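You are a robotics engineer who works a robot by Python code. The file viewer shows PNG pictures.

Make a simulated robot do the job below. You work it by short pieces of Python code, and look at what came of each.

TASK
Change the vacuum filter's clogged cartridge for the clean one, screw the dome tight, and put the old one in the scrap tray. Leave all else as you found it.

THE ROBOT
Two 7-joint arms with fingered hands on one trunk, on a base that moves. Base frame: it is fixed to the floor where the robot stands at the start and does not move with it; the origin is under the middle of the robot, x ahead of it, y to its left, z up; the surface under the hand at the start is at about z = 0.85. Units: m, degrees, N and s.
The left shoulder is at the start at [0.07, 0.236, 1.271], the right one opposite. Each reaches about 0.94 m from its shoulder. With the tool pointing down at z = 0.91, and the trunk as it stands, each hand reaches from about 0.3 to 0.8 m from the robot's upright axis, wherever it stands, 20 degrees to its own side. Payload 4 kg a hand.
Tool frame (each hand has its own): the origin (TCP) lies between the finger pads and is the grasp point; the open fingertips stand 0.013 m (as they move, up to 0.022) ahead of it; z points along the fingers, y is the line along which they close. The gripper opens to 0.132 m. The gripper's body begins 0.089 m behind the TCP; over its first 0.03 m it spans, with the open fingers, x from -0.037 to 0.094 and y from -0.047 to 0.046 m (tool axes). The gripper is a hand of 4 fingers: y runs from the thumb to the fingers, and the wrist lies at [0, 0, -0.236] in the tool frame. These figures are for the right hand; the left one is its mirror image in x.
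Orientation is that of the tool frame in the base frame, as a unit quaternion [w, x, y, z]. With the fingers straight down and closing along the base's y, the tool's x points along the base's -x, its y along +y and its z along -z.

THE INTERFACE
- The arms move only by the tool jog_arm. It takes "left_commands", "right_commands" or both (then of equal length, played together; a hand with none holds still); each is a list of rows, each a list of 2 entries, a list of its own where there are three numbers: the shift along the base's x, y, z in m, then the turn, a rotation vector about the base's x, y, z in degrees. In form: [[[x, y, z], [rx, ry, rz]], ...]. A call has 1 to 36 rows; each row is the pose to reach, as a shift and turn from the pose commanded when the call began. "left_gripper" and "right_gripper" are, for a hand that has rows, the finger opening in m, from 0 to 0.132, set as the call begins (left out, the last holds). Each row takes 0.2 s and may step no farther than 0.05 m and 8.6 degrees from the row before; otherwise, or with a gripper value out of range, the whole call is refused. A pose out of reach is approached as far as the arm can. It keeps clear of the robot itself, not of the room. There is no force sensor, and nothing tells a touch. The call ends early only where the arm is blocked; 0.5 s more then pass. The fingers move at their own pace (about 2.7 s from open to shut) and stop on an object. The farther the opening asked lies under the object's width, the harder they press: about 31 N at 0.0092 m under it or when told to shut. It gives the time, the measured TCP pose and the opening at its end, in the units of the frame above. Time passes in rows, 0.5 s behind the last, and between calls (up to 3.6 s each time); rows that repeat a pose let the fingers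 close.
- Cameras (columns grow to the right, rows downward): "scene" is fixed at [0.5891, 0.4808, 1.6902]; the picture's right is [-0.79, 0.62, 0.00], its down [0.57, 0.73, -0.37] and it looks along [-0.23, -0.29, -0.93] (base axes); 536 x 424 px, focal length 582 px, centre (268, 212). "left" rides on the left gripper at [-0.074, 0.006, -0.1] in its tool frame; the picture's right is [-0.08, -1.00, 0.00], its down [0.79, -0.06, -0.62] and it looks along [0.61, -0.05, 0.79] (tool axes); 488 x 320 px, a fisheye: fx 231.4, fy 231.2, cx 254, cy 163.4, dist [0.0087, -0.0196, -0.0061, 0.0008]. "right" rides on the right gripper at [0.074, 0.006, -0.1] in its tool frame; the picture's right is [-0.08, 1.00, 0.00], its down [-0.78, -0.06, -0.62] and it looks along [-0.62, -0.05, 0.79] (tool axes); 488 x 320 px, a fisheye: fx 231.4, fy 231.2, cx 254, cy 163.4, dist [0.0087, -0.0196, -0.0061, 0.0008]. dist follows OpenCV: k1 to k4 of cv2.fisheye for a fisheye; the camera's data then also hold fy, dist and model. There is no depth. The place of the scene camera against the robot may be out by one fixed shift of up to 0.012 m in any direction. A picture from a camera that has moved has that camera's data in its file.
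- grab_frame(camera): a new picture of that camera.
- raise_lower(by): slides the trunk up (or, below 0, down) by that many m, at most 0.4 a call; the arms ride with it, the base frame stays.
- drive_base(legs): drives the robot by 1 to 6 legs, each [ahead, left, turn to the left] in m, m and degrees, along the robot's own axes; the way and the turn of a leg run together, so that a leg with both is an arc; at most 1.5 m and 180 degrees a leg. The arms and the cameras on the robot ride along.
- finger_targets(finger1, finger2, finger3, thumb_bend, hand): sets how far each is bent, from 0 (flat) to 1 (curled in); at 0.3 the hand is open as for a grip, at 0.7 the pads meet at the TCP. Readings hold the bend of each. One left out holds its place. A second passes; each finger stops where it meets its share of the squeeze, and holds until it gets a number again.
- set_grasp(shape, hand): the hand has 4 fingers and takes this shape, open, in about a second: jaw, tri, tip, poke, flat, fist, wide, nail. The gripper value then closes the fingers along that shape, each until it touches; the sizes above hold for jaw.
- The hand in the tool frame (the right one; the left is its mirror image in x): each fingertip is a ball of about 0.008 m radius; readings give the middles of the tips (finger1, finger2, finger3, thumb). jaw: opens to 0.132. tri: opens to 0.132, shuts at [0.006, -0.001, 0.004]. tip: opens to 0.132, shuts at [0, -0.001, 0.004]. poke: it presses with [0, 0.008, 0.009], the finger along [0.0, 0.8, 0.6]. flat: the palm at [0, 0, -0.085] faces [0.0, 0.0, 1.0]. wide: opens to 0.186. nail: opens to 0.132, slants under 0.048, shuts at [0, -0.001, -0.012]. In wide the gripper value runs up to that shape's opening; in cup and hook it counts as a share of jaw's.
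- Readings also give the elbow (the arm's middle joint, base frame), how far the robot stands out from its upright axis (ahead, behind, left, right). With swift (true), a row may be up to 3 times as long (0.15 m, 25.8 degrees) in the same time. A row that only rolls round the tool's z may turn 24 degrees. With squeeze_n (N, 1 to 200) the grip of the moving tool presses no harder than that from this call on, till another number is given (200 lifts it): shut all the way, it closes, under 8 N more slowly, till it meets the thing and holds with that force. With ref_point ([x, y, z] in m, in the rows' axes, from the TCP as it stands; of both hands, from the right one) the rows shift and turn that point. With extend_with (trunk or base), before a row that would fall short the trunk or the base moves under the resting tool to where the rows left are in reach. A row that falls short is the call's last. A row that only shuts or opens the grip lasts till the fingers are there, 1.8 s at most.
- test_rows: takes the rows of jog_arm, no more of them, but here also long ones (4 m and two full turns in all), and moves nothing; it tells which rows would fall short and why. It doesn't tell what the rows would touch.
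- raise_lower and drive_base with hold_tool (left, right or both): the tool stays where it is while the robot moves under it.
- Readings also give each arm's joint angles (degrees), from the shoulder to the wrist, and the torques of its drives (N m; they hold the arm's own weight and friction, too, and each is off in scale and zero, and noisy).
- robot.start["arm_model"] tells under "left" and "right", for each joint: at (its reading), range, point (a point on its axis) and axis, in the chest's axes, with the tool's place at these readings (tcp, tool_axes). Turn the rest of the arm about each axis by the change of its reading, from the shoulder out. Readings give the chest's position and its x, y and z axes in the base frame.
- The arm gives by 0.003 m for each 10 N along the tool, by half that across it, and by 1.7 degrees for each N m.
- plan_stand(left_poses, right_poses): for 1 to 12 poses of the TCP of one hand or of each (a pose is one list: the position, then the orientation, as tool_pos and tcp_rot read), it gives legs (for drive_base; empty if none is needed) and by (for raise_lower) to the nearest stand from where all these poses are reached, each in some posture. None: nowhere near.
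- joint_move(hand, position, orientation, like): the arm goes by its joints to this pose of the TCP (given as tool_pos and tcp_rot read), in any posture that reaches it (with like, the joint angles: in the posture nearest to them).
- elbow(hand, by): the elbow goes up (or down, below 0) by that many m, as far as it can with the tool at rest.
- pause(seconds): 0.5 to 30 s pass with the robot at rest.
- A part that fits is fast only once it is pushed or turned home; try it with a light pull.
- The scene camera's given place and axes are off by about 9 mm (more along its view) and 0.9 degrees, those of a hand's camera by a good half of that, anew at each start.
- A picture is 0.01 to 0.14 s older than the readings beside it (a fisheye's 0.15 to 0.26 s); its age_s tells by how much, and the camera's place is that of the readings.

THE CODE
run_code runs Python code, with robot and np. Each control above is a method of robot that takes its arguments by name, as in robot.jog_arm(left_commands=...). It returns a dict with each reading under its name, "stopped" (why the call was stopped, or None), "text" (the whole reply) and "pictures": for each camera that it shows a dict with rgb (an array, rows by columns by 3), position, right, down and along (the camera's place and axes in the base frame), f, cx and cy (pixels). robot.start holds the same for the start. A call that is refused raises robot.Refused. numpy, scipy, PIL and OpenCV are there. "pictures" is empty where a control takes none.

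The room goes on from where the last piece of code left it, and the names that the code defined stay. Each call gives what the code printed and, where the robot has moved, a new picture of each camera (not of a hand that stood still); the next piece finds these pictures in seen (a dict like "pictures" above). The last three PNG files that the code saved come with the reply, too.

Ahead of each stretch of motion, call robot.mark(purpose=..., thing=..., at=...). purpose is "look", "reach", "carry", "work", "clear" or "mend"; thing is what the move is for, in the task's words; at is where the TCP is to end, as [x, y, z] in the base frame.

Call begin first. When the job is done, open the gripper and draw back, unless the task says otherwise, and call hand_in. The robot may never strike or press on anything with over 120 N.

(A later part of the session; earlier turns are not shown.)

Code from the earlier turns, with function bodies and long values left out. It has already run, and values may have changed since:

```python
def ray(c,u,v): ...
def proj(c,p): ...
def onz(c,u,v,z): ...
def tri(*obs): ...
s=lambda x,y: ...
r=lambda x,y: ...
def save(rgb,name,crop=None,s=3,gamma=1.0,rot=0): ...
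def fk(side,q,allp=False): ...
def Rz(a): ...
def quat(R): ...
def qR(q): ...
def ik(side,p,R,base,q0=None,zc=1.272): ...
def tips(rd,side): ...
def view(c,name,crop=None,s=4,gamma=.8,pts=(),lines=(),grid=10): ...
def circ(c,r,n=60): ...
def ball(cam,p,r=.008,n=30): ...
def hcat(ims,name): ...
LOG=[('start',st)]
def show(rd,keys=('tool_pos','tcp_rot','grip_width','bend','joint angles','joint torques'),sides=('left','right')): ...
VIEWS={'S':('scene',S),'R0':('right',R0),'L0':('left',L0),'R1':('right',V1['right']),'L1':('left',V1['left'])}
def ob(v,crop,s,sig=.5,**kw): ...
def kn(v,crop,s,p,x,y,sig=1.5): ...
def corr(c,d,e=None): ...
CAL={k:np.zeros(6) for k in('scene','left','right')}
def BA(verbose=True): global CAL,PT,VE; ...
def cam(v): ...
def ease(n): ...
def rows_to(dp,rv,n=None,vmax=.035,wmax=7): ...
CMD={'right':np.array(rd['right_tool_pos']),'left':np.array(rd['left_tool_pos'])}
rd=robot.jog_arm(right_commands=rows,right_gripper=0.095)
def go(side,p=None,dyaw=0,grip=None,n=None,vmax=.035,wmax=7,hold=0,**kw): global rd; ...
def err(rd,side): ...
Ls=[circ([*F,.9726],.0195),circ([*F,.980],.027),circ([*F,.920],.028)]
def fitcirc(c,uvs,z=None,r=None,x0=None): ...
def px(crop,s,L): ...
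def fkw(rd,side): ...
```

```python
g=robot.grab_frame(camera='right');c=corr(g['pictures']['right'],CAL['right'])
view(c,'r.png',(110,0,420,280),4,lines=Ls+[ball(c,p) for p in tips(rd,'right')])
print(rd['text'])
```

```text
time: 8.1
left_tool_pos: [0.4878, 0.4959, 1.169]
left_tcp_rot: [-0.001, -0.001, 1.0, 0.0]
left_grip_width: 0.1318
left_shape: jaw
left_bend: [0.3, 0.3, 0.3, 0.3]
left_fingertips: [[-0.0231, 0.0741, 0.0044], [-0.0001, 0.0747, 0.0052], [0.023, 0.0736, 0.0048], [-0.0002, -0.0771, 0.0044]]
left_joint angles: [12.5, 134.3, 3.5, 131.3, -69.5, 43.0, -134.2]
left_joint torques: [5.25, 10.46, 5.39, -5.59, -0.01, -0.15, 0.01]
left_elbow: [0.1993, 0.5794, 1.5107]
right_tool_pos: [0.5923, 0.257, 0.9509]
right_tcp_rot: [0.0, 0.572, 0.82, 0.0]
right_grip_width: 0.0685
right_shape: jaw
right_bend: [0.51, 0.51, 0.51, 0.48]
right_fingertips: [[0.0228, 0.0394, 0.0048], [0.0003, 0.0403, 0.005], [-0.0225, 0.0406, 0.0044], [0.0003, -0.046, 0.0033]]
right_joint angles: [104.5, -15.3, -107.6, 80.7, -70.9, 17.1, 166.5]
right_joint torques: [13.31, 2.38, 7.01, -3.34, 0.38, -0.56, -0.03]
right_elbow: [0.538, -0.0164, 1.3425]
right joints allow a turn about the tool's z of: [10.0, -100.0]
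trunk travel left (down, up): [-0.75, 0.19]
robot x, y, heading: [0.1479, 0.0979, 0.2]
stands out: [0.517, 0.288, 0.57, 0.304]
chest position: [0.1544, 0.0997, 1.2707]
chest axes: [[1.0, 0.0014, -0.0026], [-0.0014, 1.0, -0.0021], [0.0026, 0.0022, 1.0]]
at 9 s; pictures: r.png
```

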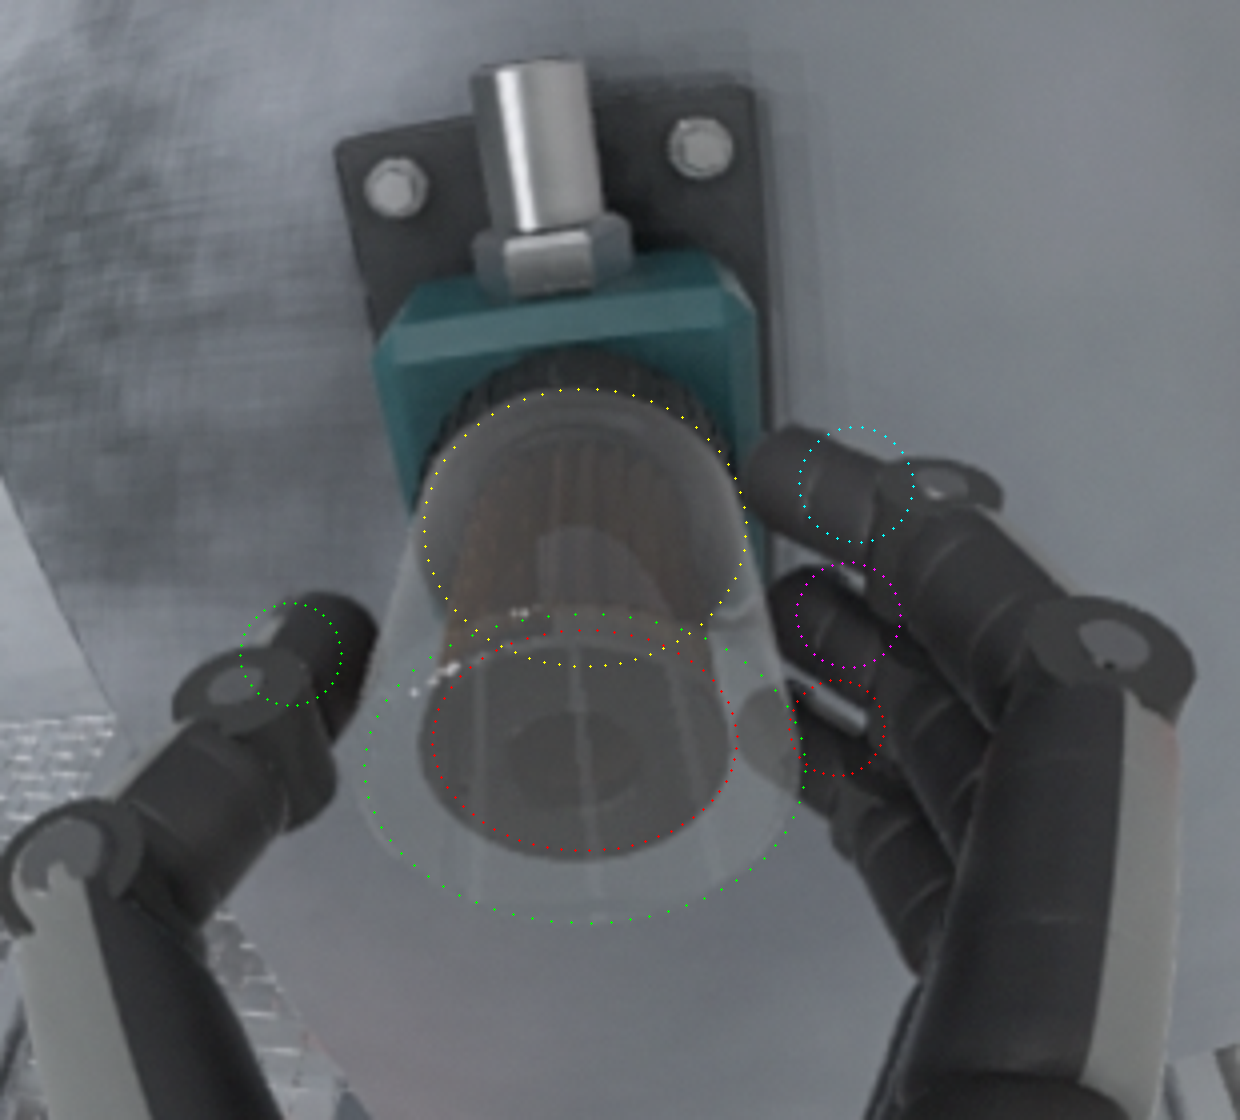

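```python
G0=g['pictures']['right']
robot.mark(purpose='work',thing='dome',at=[.5922,.2575,.95])
go('right',None,60,n=9)
print(rd['right_fingertips'])
g=robot.grab_frame(camera='right');c=corr(g['pictures']['right'],CAL['right'])
a=view(G0,None,(190,60,330,240),6,.55);b=view(c,None,(190,60,330,240),6,.55);hcat([a,b],'r.png')
```

```text
t 11.0 stopped None base [0.1479, 0.0979, 0.2] chest [0.1549, 0.1001, 1.2719]
right tool_pos=[0.5916, 0.2573, 0.9506] tcp_rot=[-0.001, 0.087, 0.996, -0.003] grip_width=0.046 bend=[0.59, 0.54, 0.59, 0.55] joint angles=[111.9, -17.8, -116.5, 83.3, -59.1, 24.4, 113.0] joint torques=[12.29, 4.1, 7.61, -6.93, 1.37, -0.7, -0.22]
cmd [0.5922 0.26   0.95  ] -10.0 err (array([-0.6, -2.7,  0.6]), array([-0.33,  0.14,  0.02]))
[[0.0228, 0.0254, 0.0046], [0.0004, 0.0343, 0.0048], [-0.0227, 0.027, 0.005], [-0.0008, -0.0343, 0.0028]]
at 11 s; pictures: scene, right, r.png
```

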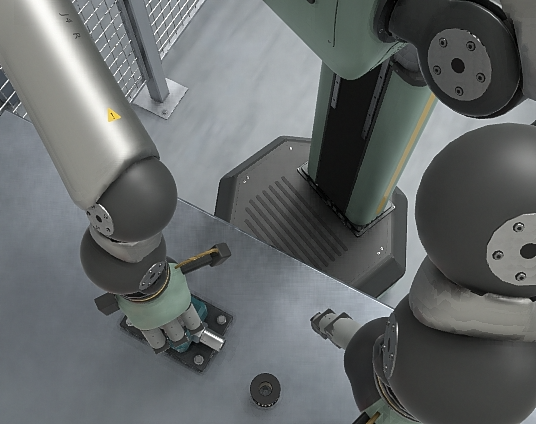

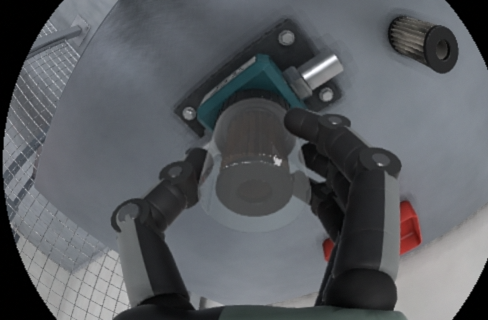

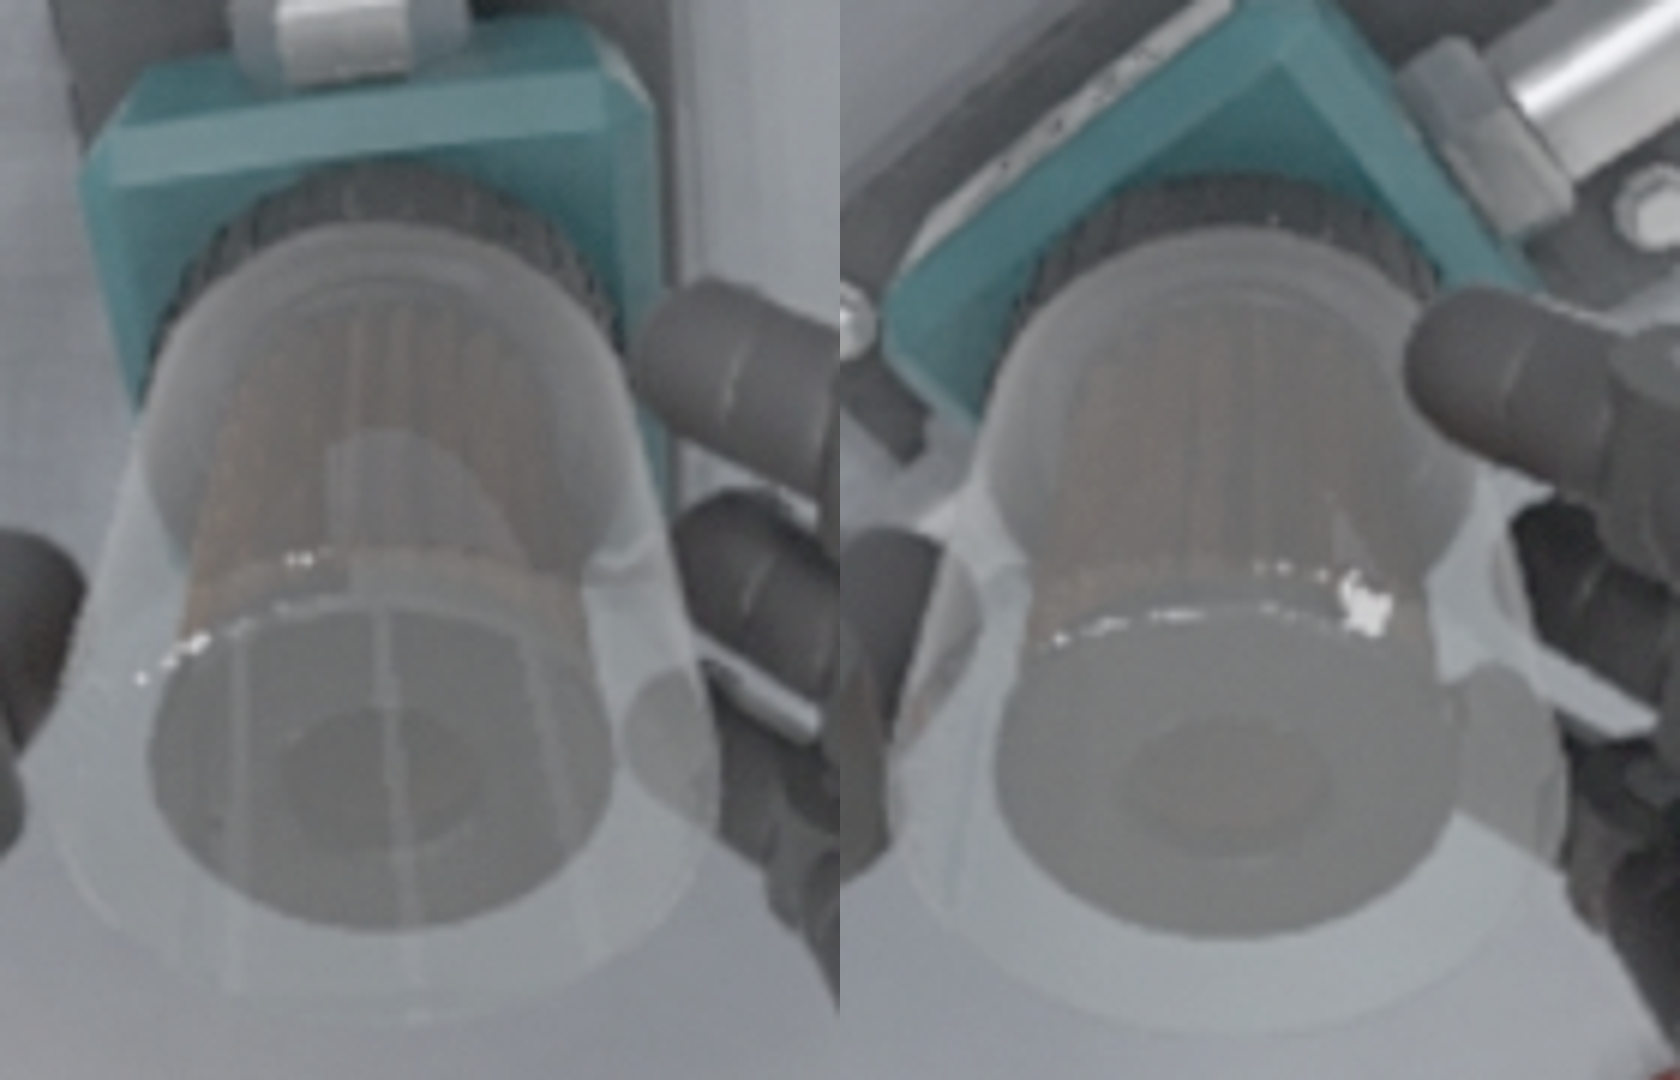

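```python
VIEWS['R4']=('right',g['pictures']['right']);G1=g['pictures']['right']
try:
    go('right',CMD['right']+[0,0,.003],270,n=20)
except robot.Refused as e:
    print('refused',e)
    go('right',CMD['right']+[0,0,.003],270,n=20,swift=True)
print(rd['right_fingertips'])
g=robot.grab_frame(camera='right');G2=g['pictures']['right']
a=view(G1,None,(190,60,330,240),6,.55);b=view(G2,None,(190,60,330,240),6,.55);hcat([a,b],'r.png')
gl=robot.grab_frame(camera='left')['pictures']['left']
a=view(VIEWS['L2'][1],None,(355,0,445,70),9,.6);b=view(gl,None,(355,0,445,70),9,.6);hcat([a,b],'l.png')
```

```text
t 15.3 stopped None base [0.1479, 0.0979, 0.2] chest [0.1558, 0.1011, 1.2696]
right tool_pos=[0.5923, 0.258, 0.9527] tcp_rot=[0.001, 0.765, 0.644, 0.001] grip_width=0.0455 bend=[0.59, 0.54, 0.59, 0.55] joint angles=[117.5, -19.8, -121.8, 85.7, -50.1, 28.2, -151.9] joint torques=[12.95, 5.58, 6.81, -5.62, 0.65, 0.1, -0.05]
cmd [0.5922 0.26   0.953 ] 260.0 err (array([ 0.1, -2. , -0.3]), array([-0.01, -0.16,  0.18]))
[[0.0228, 0.0254, 0.0046], [0.0, 0.0346, 0.0059], [-0.0227, 0.027, 0.005], [-0.0008, -0.0343, 0.0028]]
at 15 s; pictures: scene, right, r.png, l.png
```

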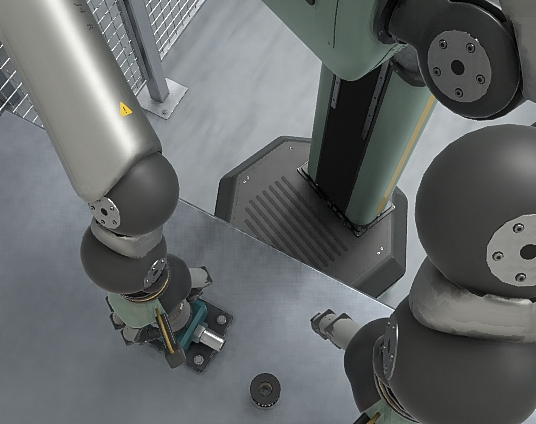

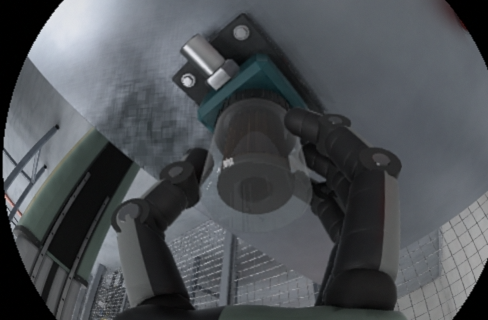

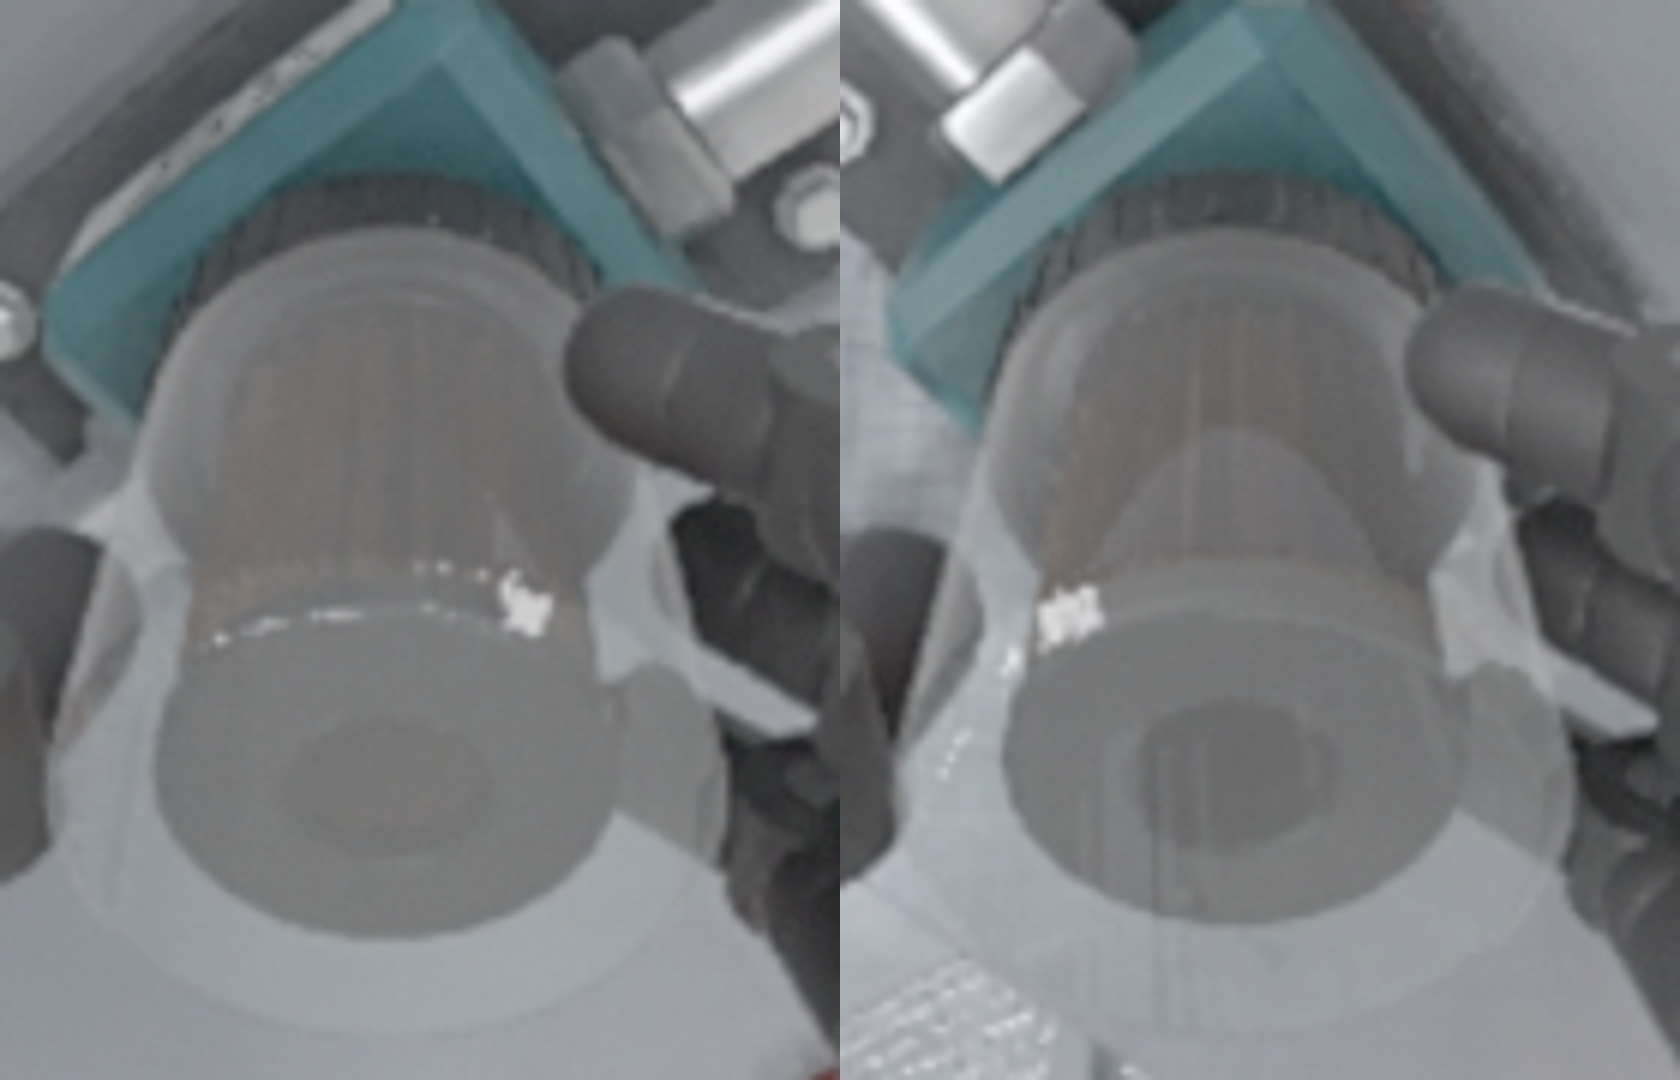

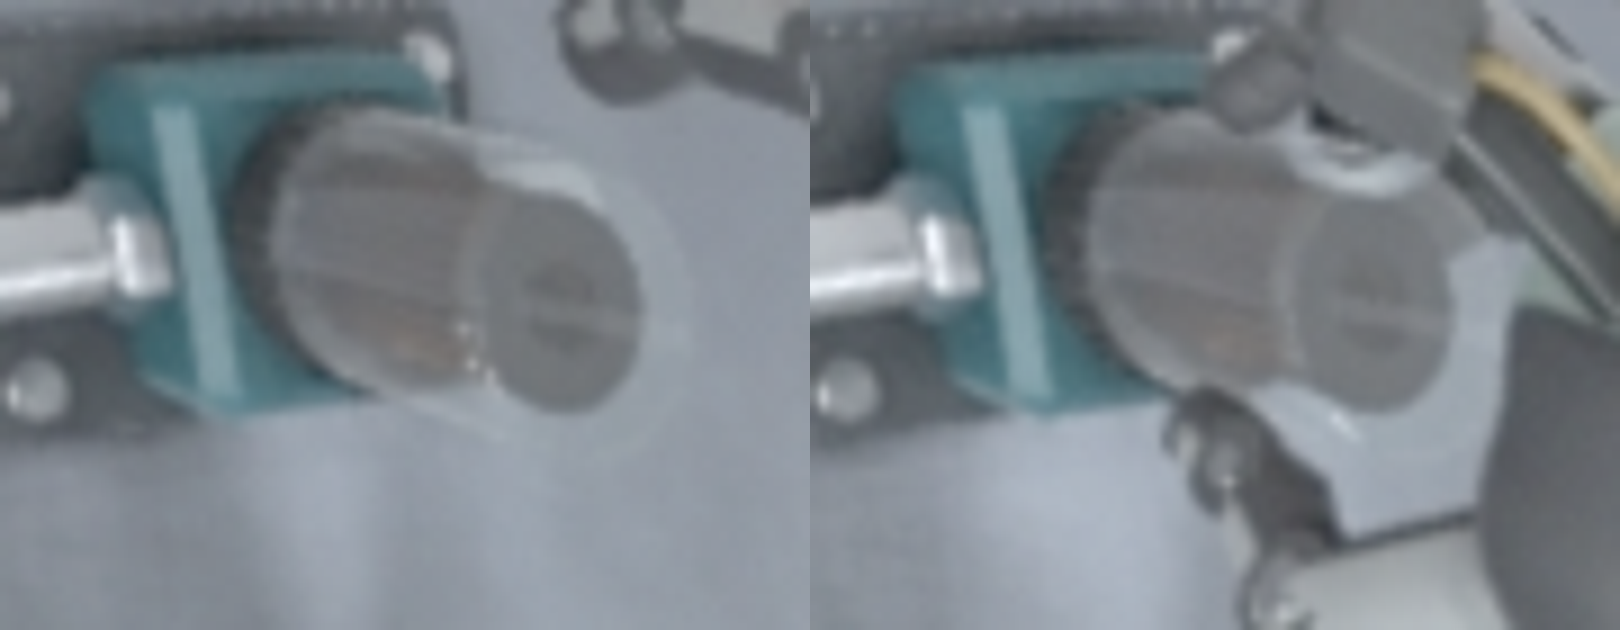

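```python
VIEWS['R5']=('right',G2)
go('right',CMD['right']+[0,0,.004],15,n=3)
print(rd['right_fingertips'])
g=robot.grab_frame(camera='right');G3=g['pictures']['right']
a=view(G2,None,(190,60,330,240),6,.55);b=view(G3,None,(190,60,330,240),6,.55);hcat([a,b],'r.png')
gl2=robot.grab_frame(camera='left')['pictures']['left']
a=view(gl,None,(355,0,445,70),9,.6);b=view(gl2,None,(355,0,445,70),9,.6);hcat([a,b],'l.png')
```

```text
t 16.3 stopped None base [0.1479, 0.0979, 0.2] chest [0.1569, 0.1006, 1.2705]
right tool_pos=[0.592, 0.2578, 0.9532] tcp_rot=[-0.002, 0.674, 0.739, 0.0] grip_width=0.0455 bend=[0.59, 0.54, 0.58, 0.55] joint angles=[119.6, -20.4, -123.9, 86.7, -45.9, 29.6, -164.5] joint torques=[14.32, 6.21, 8.36, -7.6, 0.74, 0.4, -0.13]
cmd [0.5922 0.26   0.957 ] 275.0 err (array([-0.2, -2.2, -3.8]), array([0.15, 0.17, 0.27]))
[[0.0228, 0.0254, 0.0046], [0.0, 0.0346, 0.0059], [-0.0227, 0.027, 0.005], [-0.0008, -0.0343, 0.0028]]
at 16 s; pictures: scene, right, r.png, l.png
```

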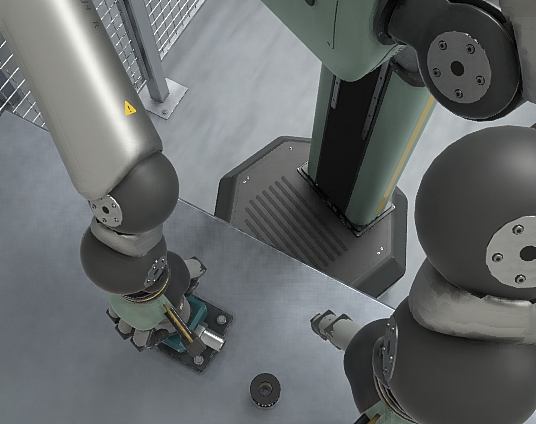

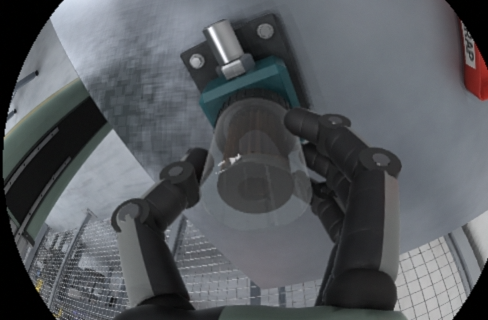

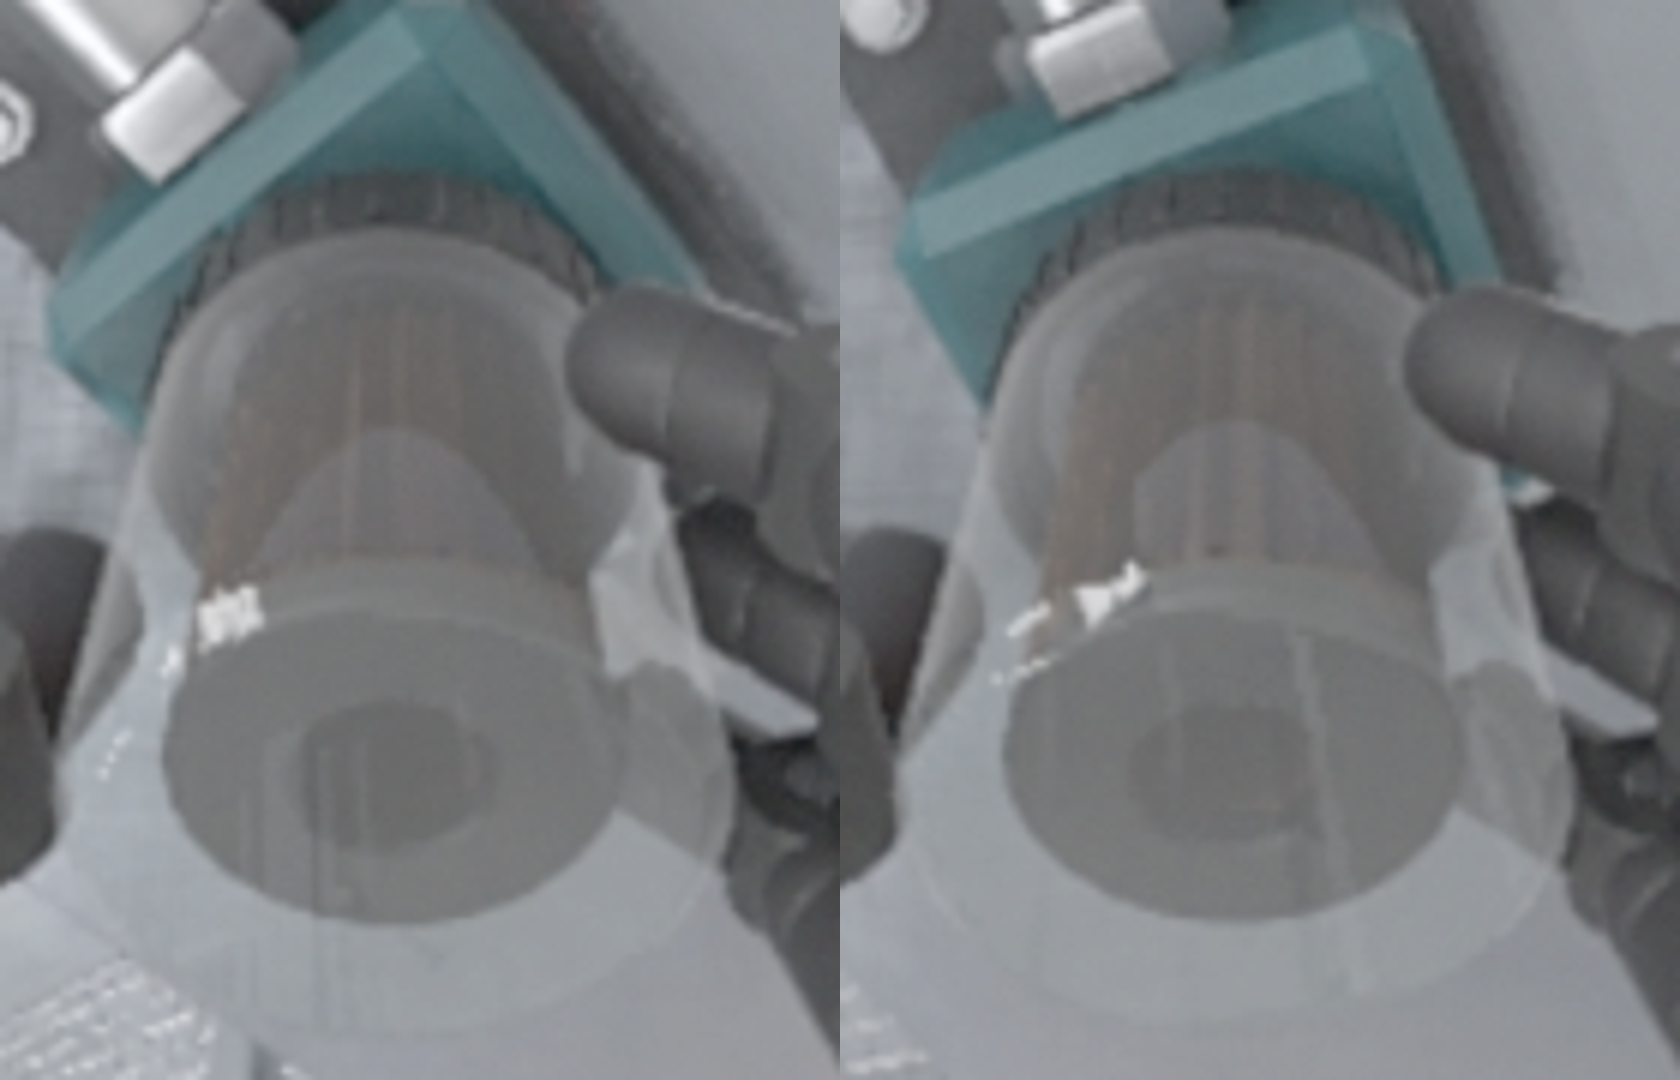

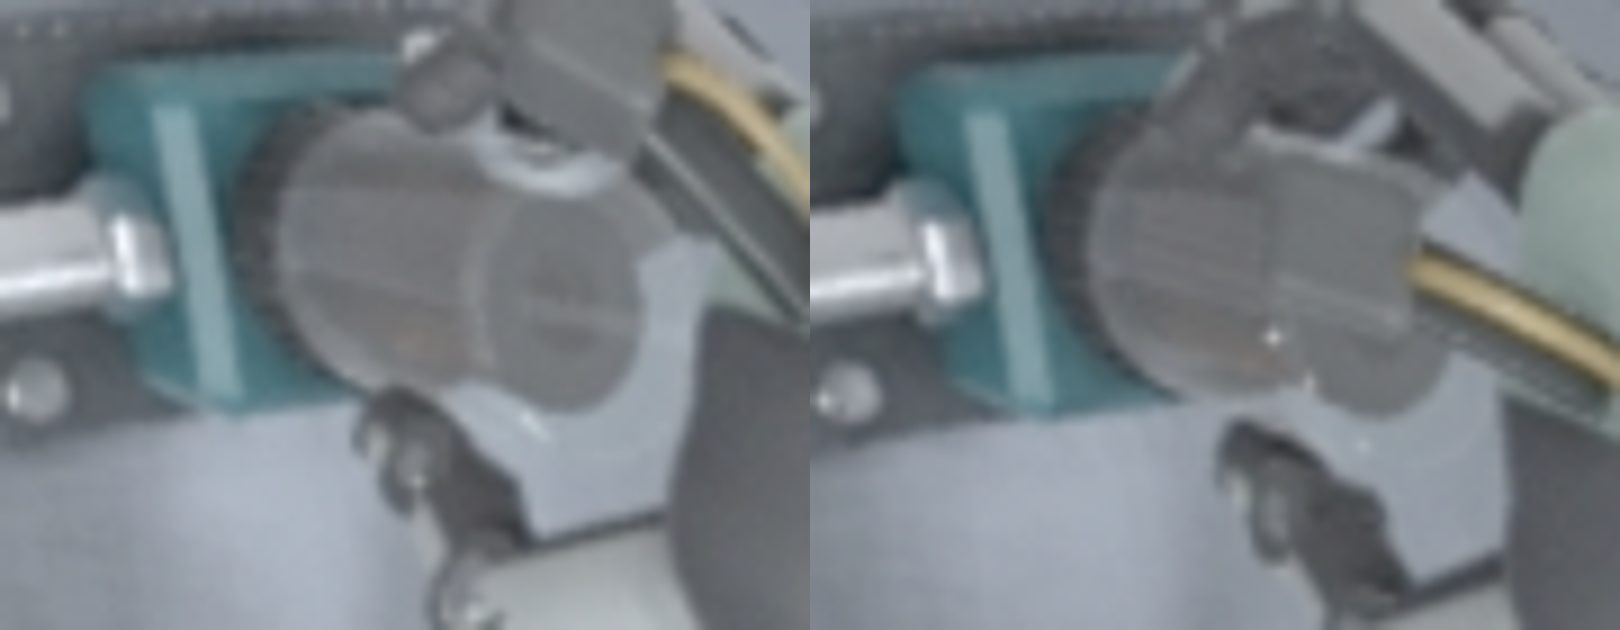

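```python
def grip(side,w,**kw):
    global rd
    rd=robot.jog_arm(**{side+'_commands':[[[0,0,0],[0,0,0]]],side+'_gripper':w},**kw)
    show(rd,sides=(side,));print('err',err(rd,side),rd[side+'_fingertips']);LOG.append((side,rd));return rd
robot.mark(purpose='work',thing='dome',at=[.5922,.2575,.953])
grip('right',0.075)
if rd['right_grip_width']>0.066:
    go('right',CMD['right']+[0,0,-.004],-330,n=18)
```

```text
t 17.8 stopped None base [0.1479, 0.0979, 0.2] chest [0.1546, 0.1001, 1.2721]
right tool_pos=[0.5903, 0.2587, 0.9566] tcp_rot=[-0.003, 0.676, 0.737, 0.001] grip_width=0.0756 bend=[0.47, 0.46, 0.47, 0.47] joint angles=[119.9, -20.3, -123.7, 86.4, -46.0, 30.2, -164.6] joint torques=[12.13, 6.18, 5.39, -6.73, 0.26, -0.54, 0.0]
err (array([-1.9, -1.3, -0.4]), array([ 0.32,  0.18, -0.06])) [[0.0228, 0.0446, 0.0051], [0.0003, 0.0467, 0.0046], [-0.0227, 0.0452, 0.0048], [0.0007, -0.0476, 0.0022]]
t 21.8 stopped None base [0.1479, 0.0979, 0.2] chest [0.1552, 0.0995, 1.2728]
right tool_pos=[0.5905, 0.2584, 0.9537] tcp_rot=[-0.003, 0.463, 0.886, 0.002] grip_width=0.0761 bend=[0.47, 0.47, 0.47, 0.47] joint angles=[102.6, -14.7, -105.2, 80.3, -73.4, 15.1, 150.8] joint torques=[13.35, 2.88, 7.7, -2.91, 0.34, -0.56, -0.07]
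cmd [0.5922 0.26   0.953 ] -55.0 err (array([-1.7, -1.6,  0.7]), array([ 0.36,  0.2 , -0.18]))
at 22 s; pictures: scene, right
```

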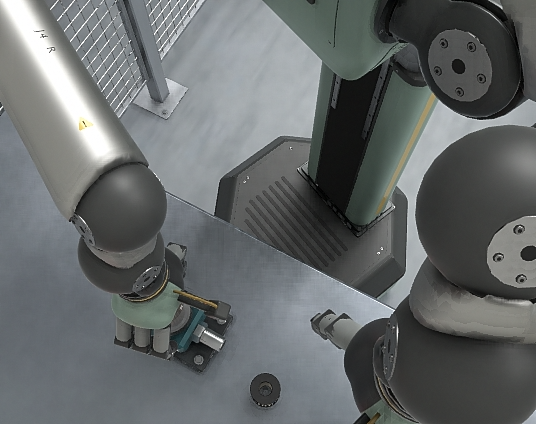

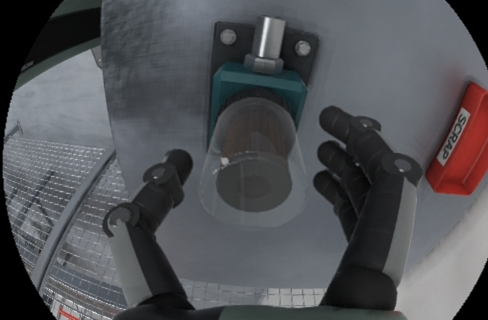

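```python
VIEWS['R6']=('right',seen['right'])
grip('right',0.0)
if rd['right_grip_width']>0.05: grip('right',0.0)
G4=robot.grab_frame(camera='right')['pictures']['right']
go('right',CMD['right']+[.0008,-.0004,.0055],325,n=22)
print(rd['right_fingertips'])
G5=robot.grab_frame(camera='right')['pictures']['right']
a=view(G4,None,(190,60,330,240),6,.55);b=view(G5,None,(190,60,330,240),6,.55);hcat([a,b],'r.png')
gl3=robot.grab_frame(camera='left')['pictures']['left']
a=view(gl,None,(355,0,445,70),9,.6);b=view(gl3,None,(355,0,445,70),9,.6);hcat([a,b],'l.png')
```

```text
t 23.5 stopped None base [0.1479, 0.0979, 0.2] chest [0.1554, 0.0996, 1.2728]
right tool_pos=[0.5909, 0.2587, 0.9537] tcp_rot=[-0.002, 0.461, 0.888, 0.001] grip_width=0.05 bend=[0.59, 0.53, 0.57, 0.53] joint angles=[102.6, -14.7, -105.2, 80.2, -73.4, 15.1, 150.5] joint torques=[13.38, 1.85, 6.8, -3.05, 0.12, -0.19, -0.02]
err (array([-1.3, -1.3,  0.7]), array([0.21, 0.15, 0.13])) [[0.0228, 0.0263, 0.0061], [0.0005, 0.0368, 0.0041], [-0.0235, 0.0303, 0.0048], [0.0001, -0.0377, 0.0044]]
t 28.3 stopped None base [0.1479, 0.0979, 0.2] chest [0.1549, 0.1009, 1.2714]
right tool_pos=[0.591, 0.2589, 0.9568] tcp_rot=[0.0, 0.706, 0.709, 0.001] grip_width=0.0453 bend=[0.61, 0.54, 0.58, 0.55] joint angles=[119.0, -20.0, -122.7, 86.1, -47.9, 29.4, -160.7] joint torques=[14.92, 6.8, 6.49, -6.96, -0.08, 0.12, -0.04]
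cmd [0.593  0.2596 0.9585] 270.0 err (array([-2. , -0.7, -1.7]), array([ 0.08, -0.08,  0.24]))
[[0.0229, 0.0234, 0.0049], [-0.0001, 0.0343, 0.005], [-0.0227, 0.027, 0.0052], [-0.0003, -0.0346, 0.0026]]
at 28 s; pictures: scene, right, r.png, l.png
```

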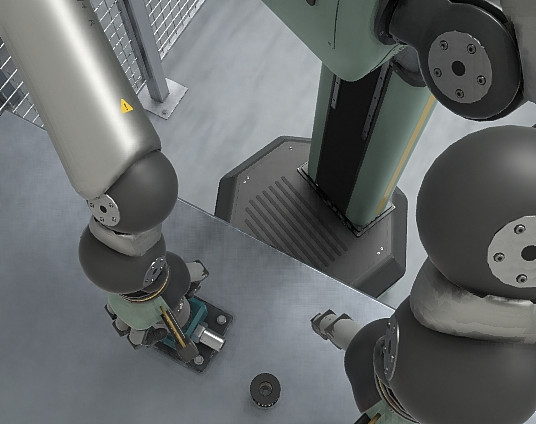

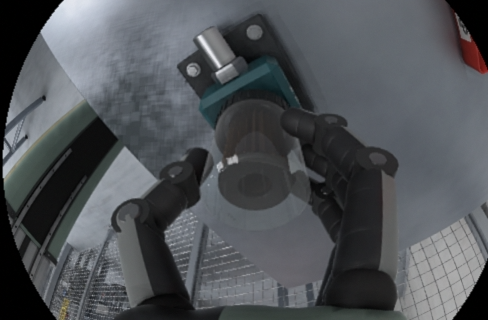

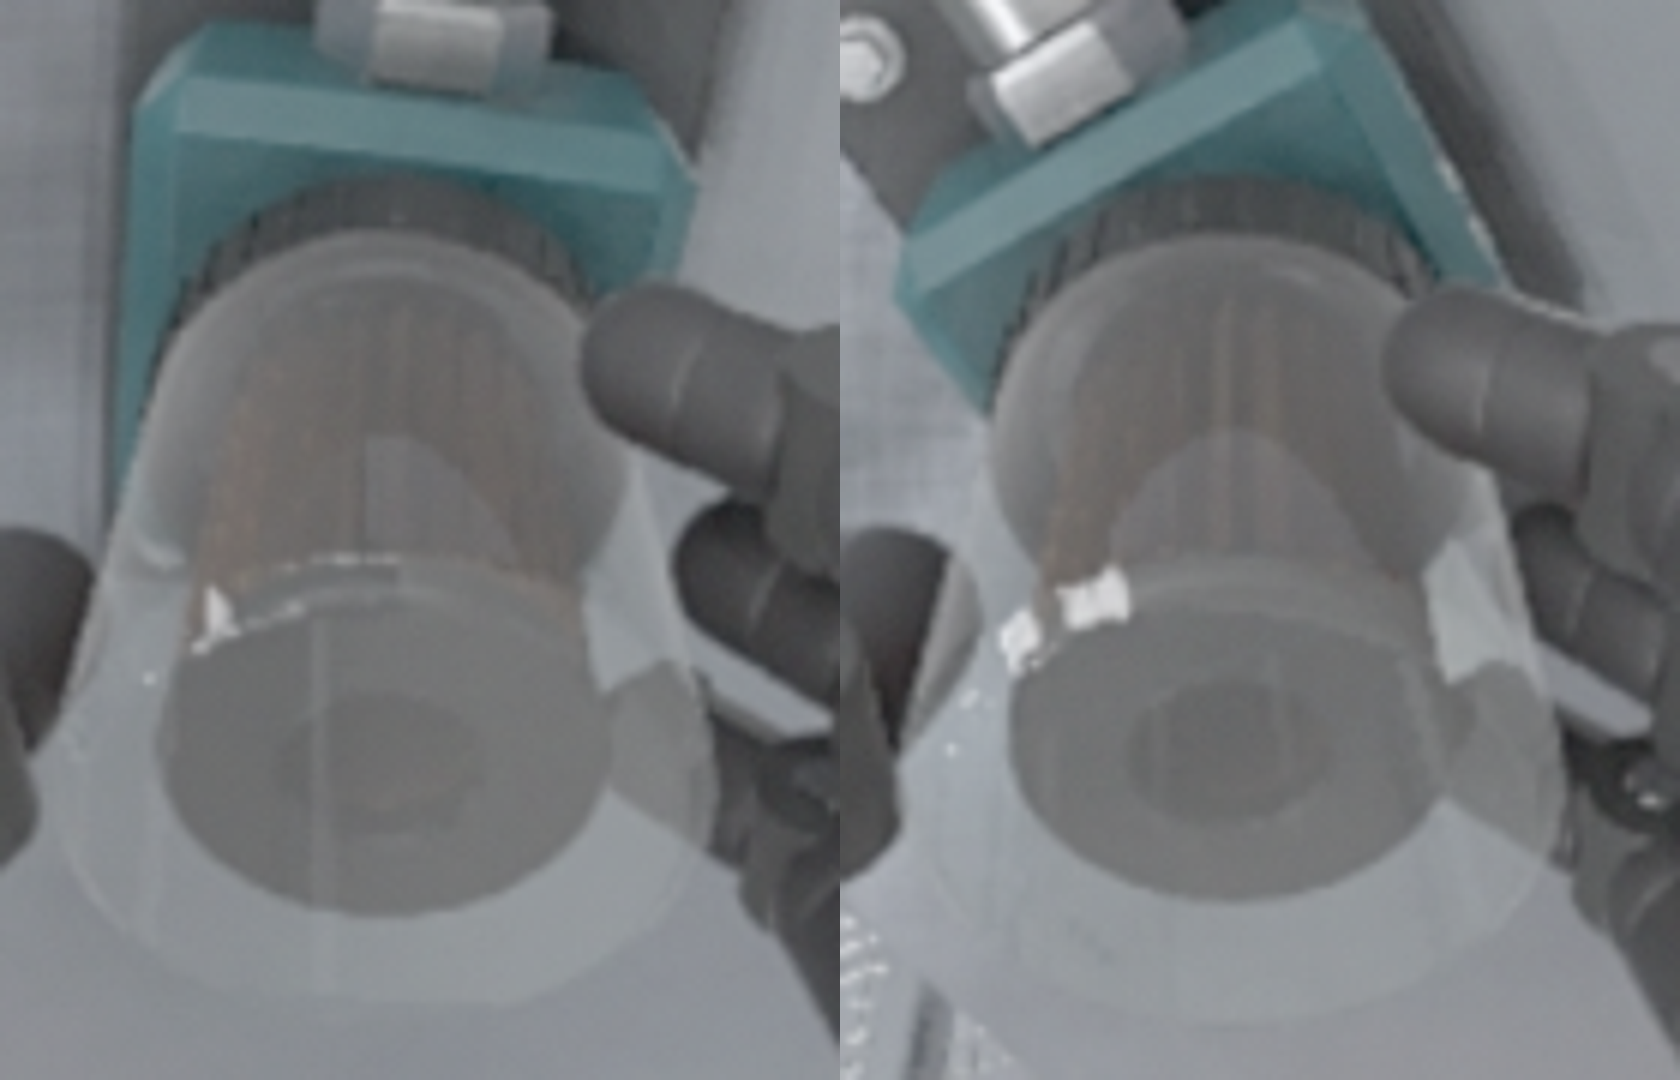

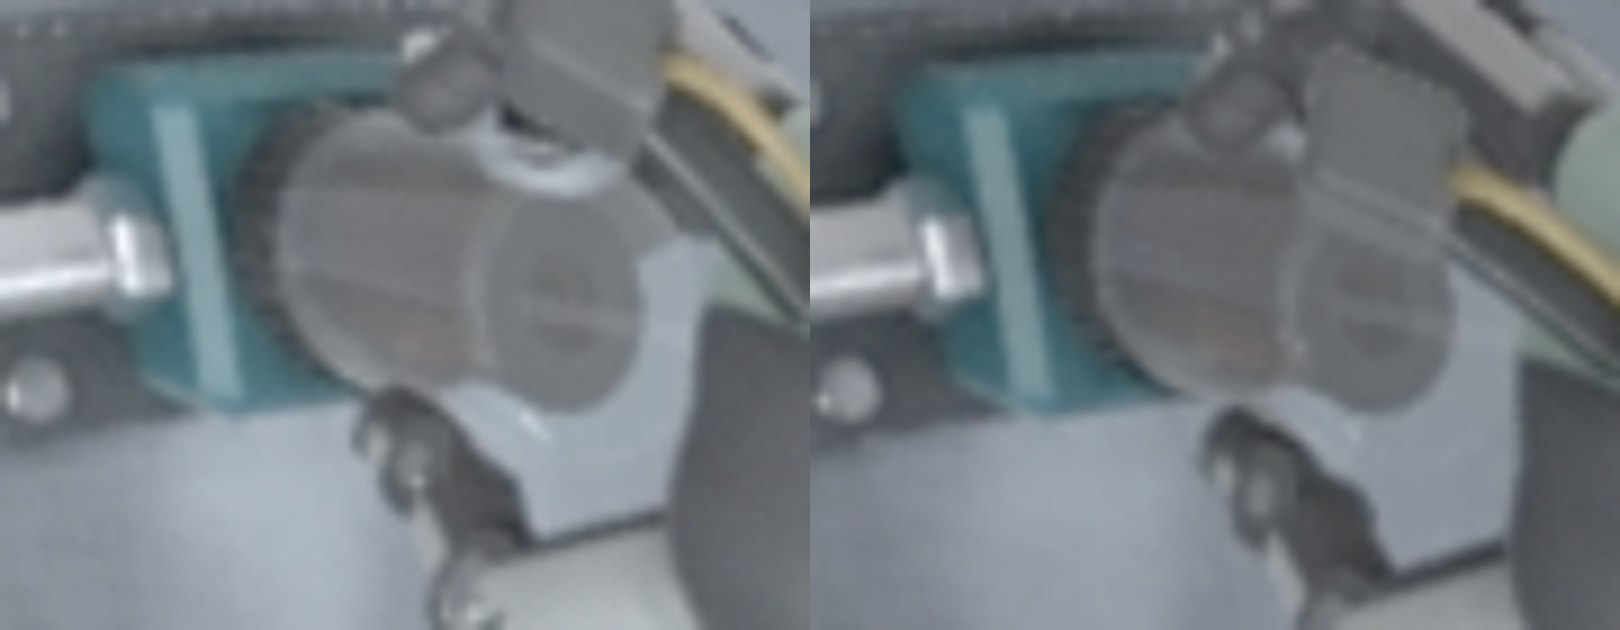

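```python
VIEWS['R7']=('right',G5)
go('right',CMD['right']+[0,0,.0025],7,n=2)
print(rd['right_fingertips'])
```

```text
t 29.0 stopped None base [0.1479, 0.0979, 0.2] chest [0.1565, 0.1015, 1.2714]
right tool_pos=[0.5907, 0.2588, 0.9569] tcp_rot=[0.001, 0.663, 0.749, 0.0] grip_width=0.0453 bend=[0.61, 0.54, 0.58, 0.55] joint angles=[120.1, -20.5, -123.7, 86.6, -46.2, 30.0, -166.3] joint torques=[14.67, 8.4, 5.6, -7.56, -0.21, 0.27, -0.03]
cmd [0.593  0.2596 0.961 ] 277.0 err (array([-2.3, -0.8, -4.1]), array([-0.08, -0.09, -0.03]))
[[0.0229, 0.0234, 0.0049], [-0.0001, 0.0343, 0.005], [-0.0227, 0.027, 0.0052], [-0.0003, -0.0346, 0.0026]]
at 29 s; pictures: scene, right
```

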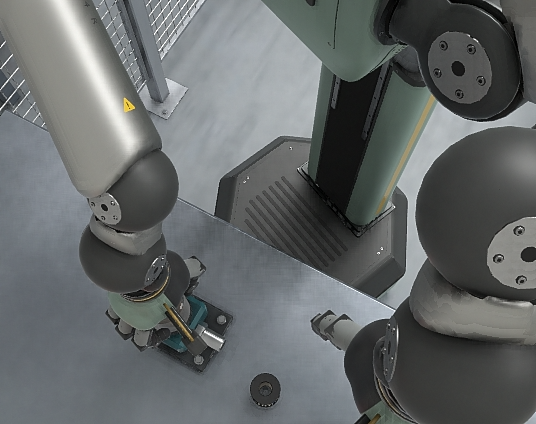

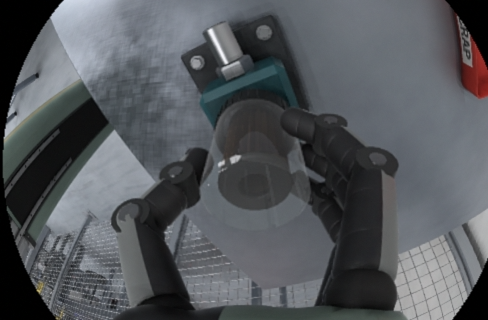

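```python
grip('right',0.075)
go('right',CMD['right']+[0,0,-.005],-345,n=19)
VIEWS['R8']=('right',robot.grab_frame(camera='right')['pictures']['right'])
grip('right',0.0)
G6=robot.grab_frame(camera='right')['pictures']['right']
go('right',CMD['right']+[0,0,.0065],340,n=22)
print(rd['right_fingertips'])
G7=robot.grab_frame(camera='right')['pictures']['right']
a=view(G6,None,(190,60,330,240),6,.55);b=view(G7,None,(190,60,330,240),6,.55);hcat([a,b],'r.png')
gl4=robot.grab_frame(camera='left')['pictures']['left']
a=view(gl3,None,(355,0,445,70),9,.6);b=view(gl4,None,(355,0,445,70),9,.6);hcat([a,b],'l.png')
```

```text
t 30.5 stopped None base [0.1479, 0.0979, 0.2] chest [0.1542, 0.1008, 1.2713]
right tool_pos=[0.5909, 0.2578, 0.9615] tcp_rot=[0.001, 0.663, 0.748, 0.0] grip_width=0.076 bend=[0.47, 0.47, 0.48, 0.47] joint angles=[120.4, -20.4, -123.6, 86.5, -46.3, 30.6, -166.4] joint torques=[12.08, 6.05, 5.05, -6.9, 0.33, -0.5, -0.16]
err (array([-2.1, -1.8,  0.5]), array([-0.08, -0.09, -0.11])) [[0.0234, 0.0447, 0.0046], [-0.0002, 0.0453, 0.0062], [-0.0226, 0.0443, 0.0053], [0.0003, -0.0482, 0.003]]
t 34.8 stopped None base [0.1479, 0.0979, 0.2] chest [0.1552, 0.0991, 1.2672]
right tool_pos=[0.5924, 0.2595, 0.9563] tcp_rot=[-0.003, 0.56, 0.828, -0.001] grip_width=0.0759 bend=[0.47, 0.47, 0.48, 0.47] joint angles=[103.0, -14.8, -104.6, 79.7, -74.2, 15.7, 163.4] joint torques=[13.27, 1.45, 6.93, -3.17, 0.32, -0.59, -0.02]
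cmd [0.593  0.2596 0.956 ] -68.0 err (array([-0.6, -0.1,  0.3]), array([ 0.1 ,  0.35, -0.14]))
t 36.3 stopped None base [0.1479, 0.0979, 0.2] chest [0.1552, 0.0993, 1.2672]
right tool_pos=[0.5927, 0.2591, 0.9565] tcp_rot=[-0.002, 0.559, 0.829, -0.001] grip_width=0.0511 bend=[0.58, 0.53, 0.58, 0.52] joint angles=[103.1, -14.8, -104.6, 79.8, -74.2, 15.7, 163.1] joint torques=[12.8, 0.92, 6.87, -3.0, 0.23, -0.15, -0.08]
err (array([-0.3, -0.5,  0.5]), array([0.03, 0.25, 0.02])) [[0.0227, 0.027, 0.0046], [-0.0007, 0.0357, 0.0062], [-0.023, 0.0275, 0.0063], [0.0001, -0.0388, 0.0045]]
t 41.1 stopped None base [0.1479, 0.0979, 0.2] chest [0.1577, 0.1006, 1.27]
right tool_pos=[0.5927, 0.2576, 0.9594] tcp_rot=[0.002, 0.692, 0.722, -0.001] grip_width=0.0451 bend=[0.6, 0.54, 0.59, 0.54] joint angles=[120.1, -20.4, -123.3, 86.4, -47.0, 30.3, -162.1] joint torques=[15.3, 7.94, 8.03, -8.28, 0.31, 0.14, 0.01]
cmd [0.593  0.2596 0.9625] 272.0 err (array([-0.3, -2. , -3.1]), array([-0.24, -0.09,  0.43]))
[[0.0234, 0.0243, 0.0052], [-0.0006, 0.0336, 0.0059], [-0.0232, 0.0256, 0.0061], [-0.0004, -0.0351, 0.003]]
at 41 s; pictures: scene, right, r.png, l.png
```

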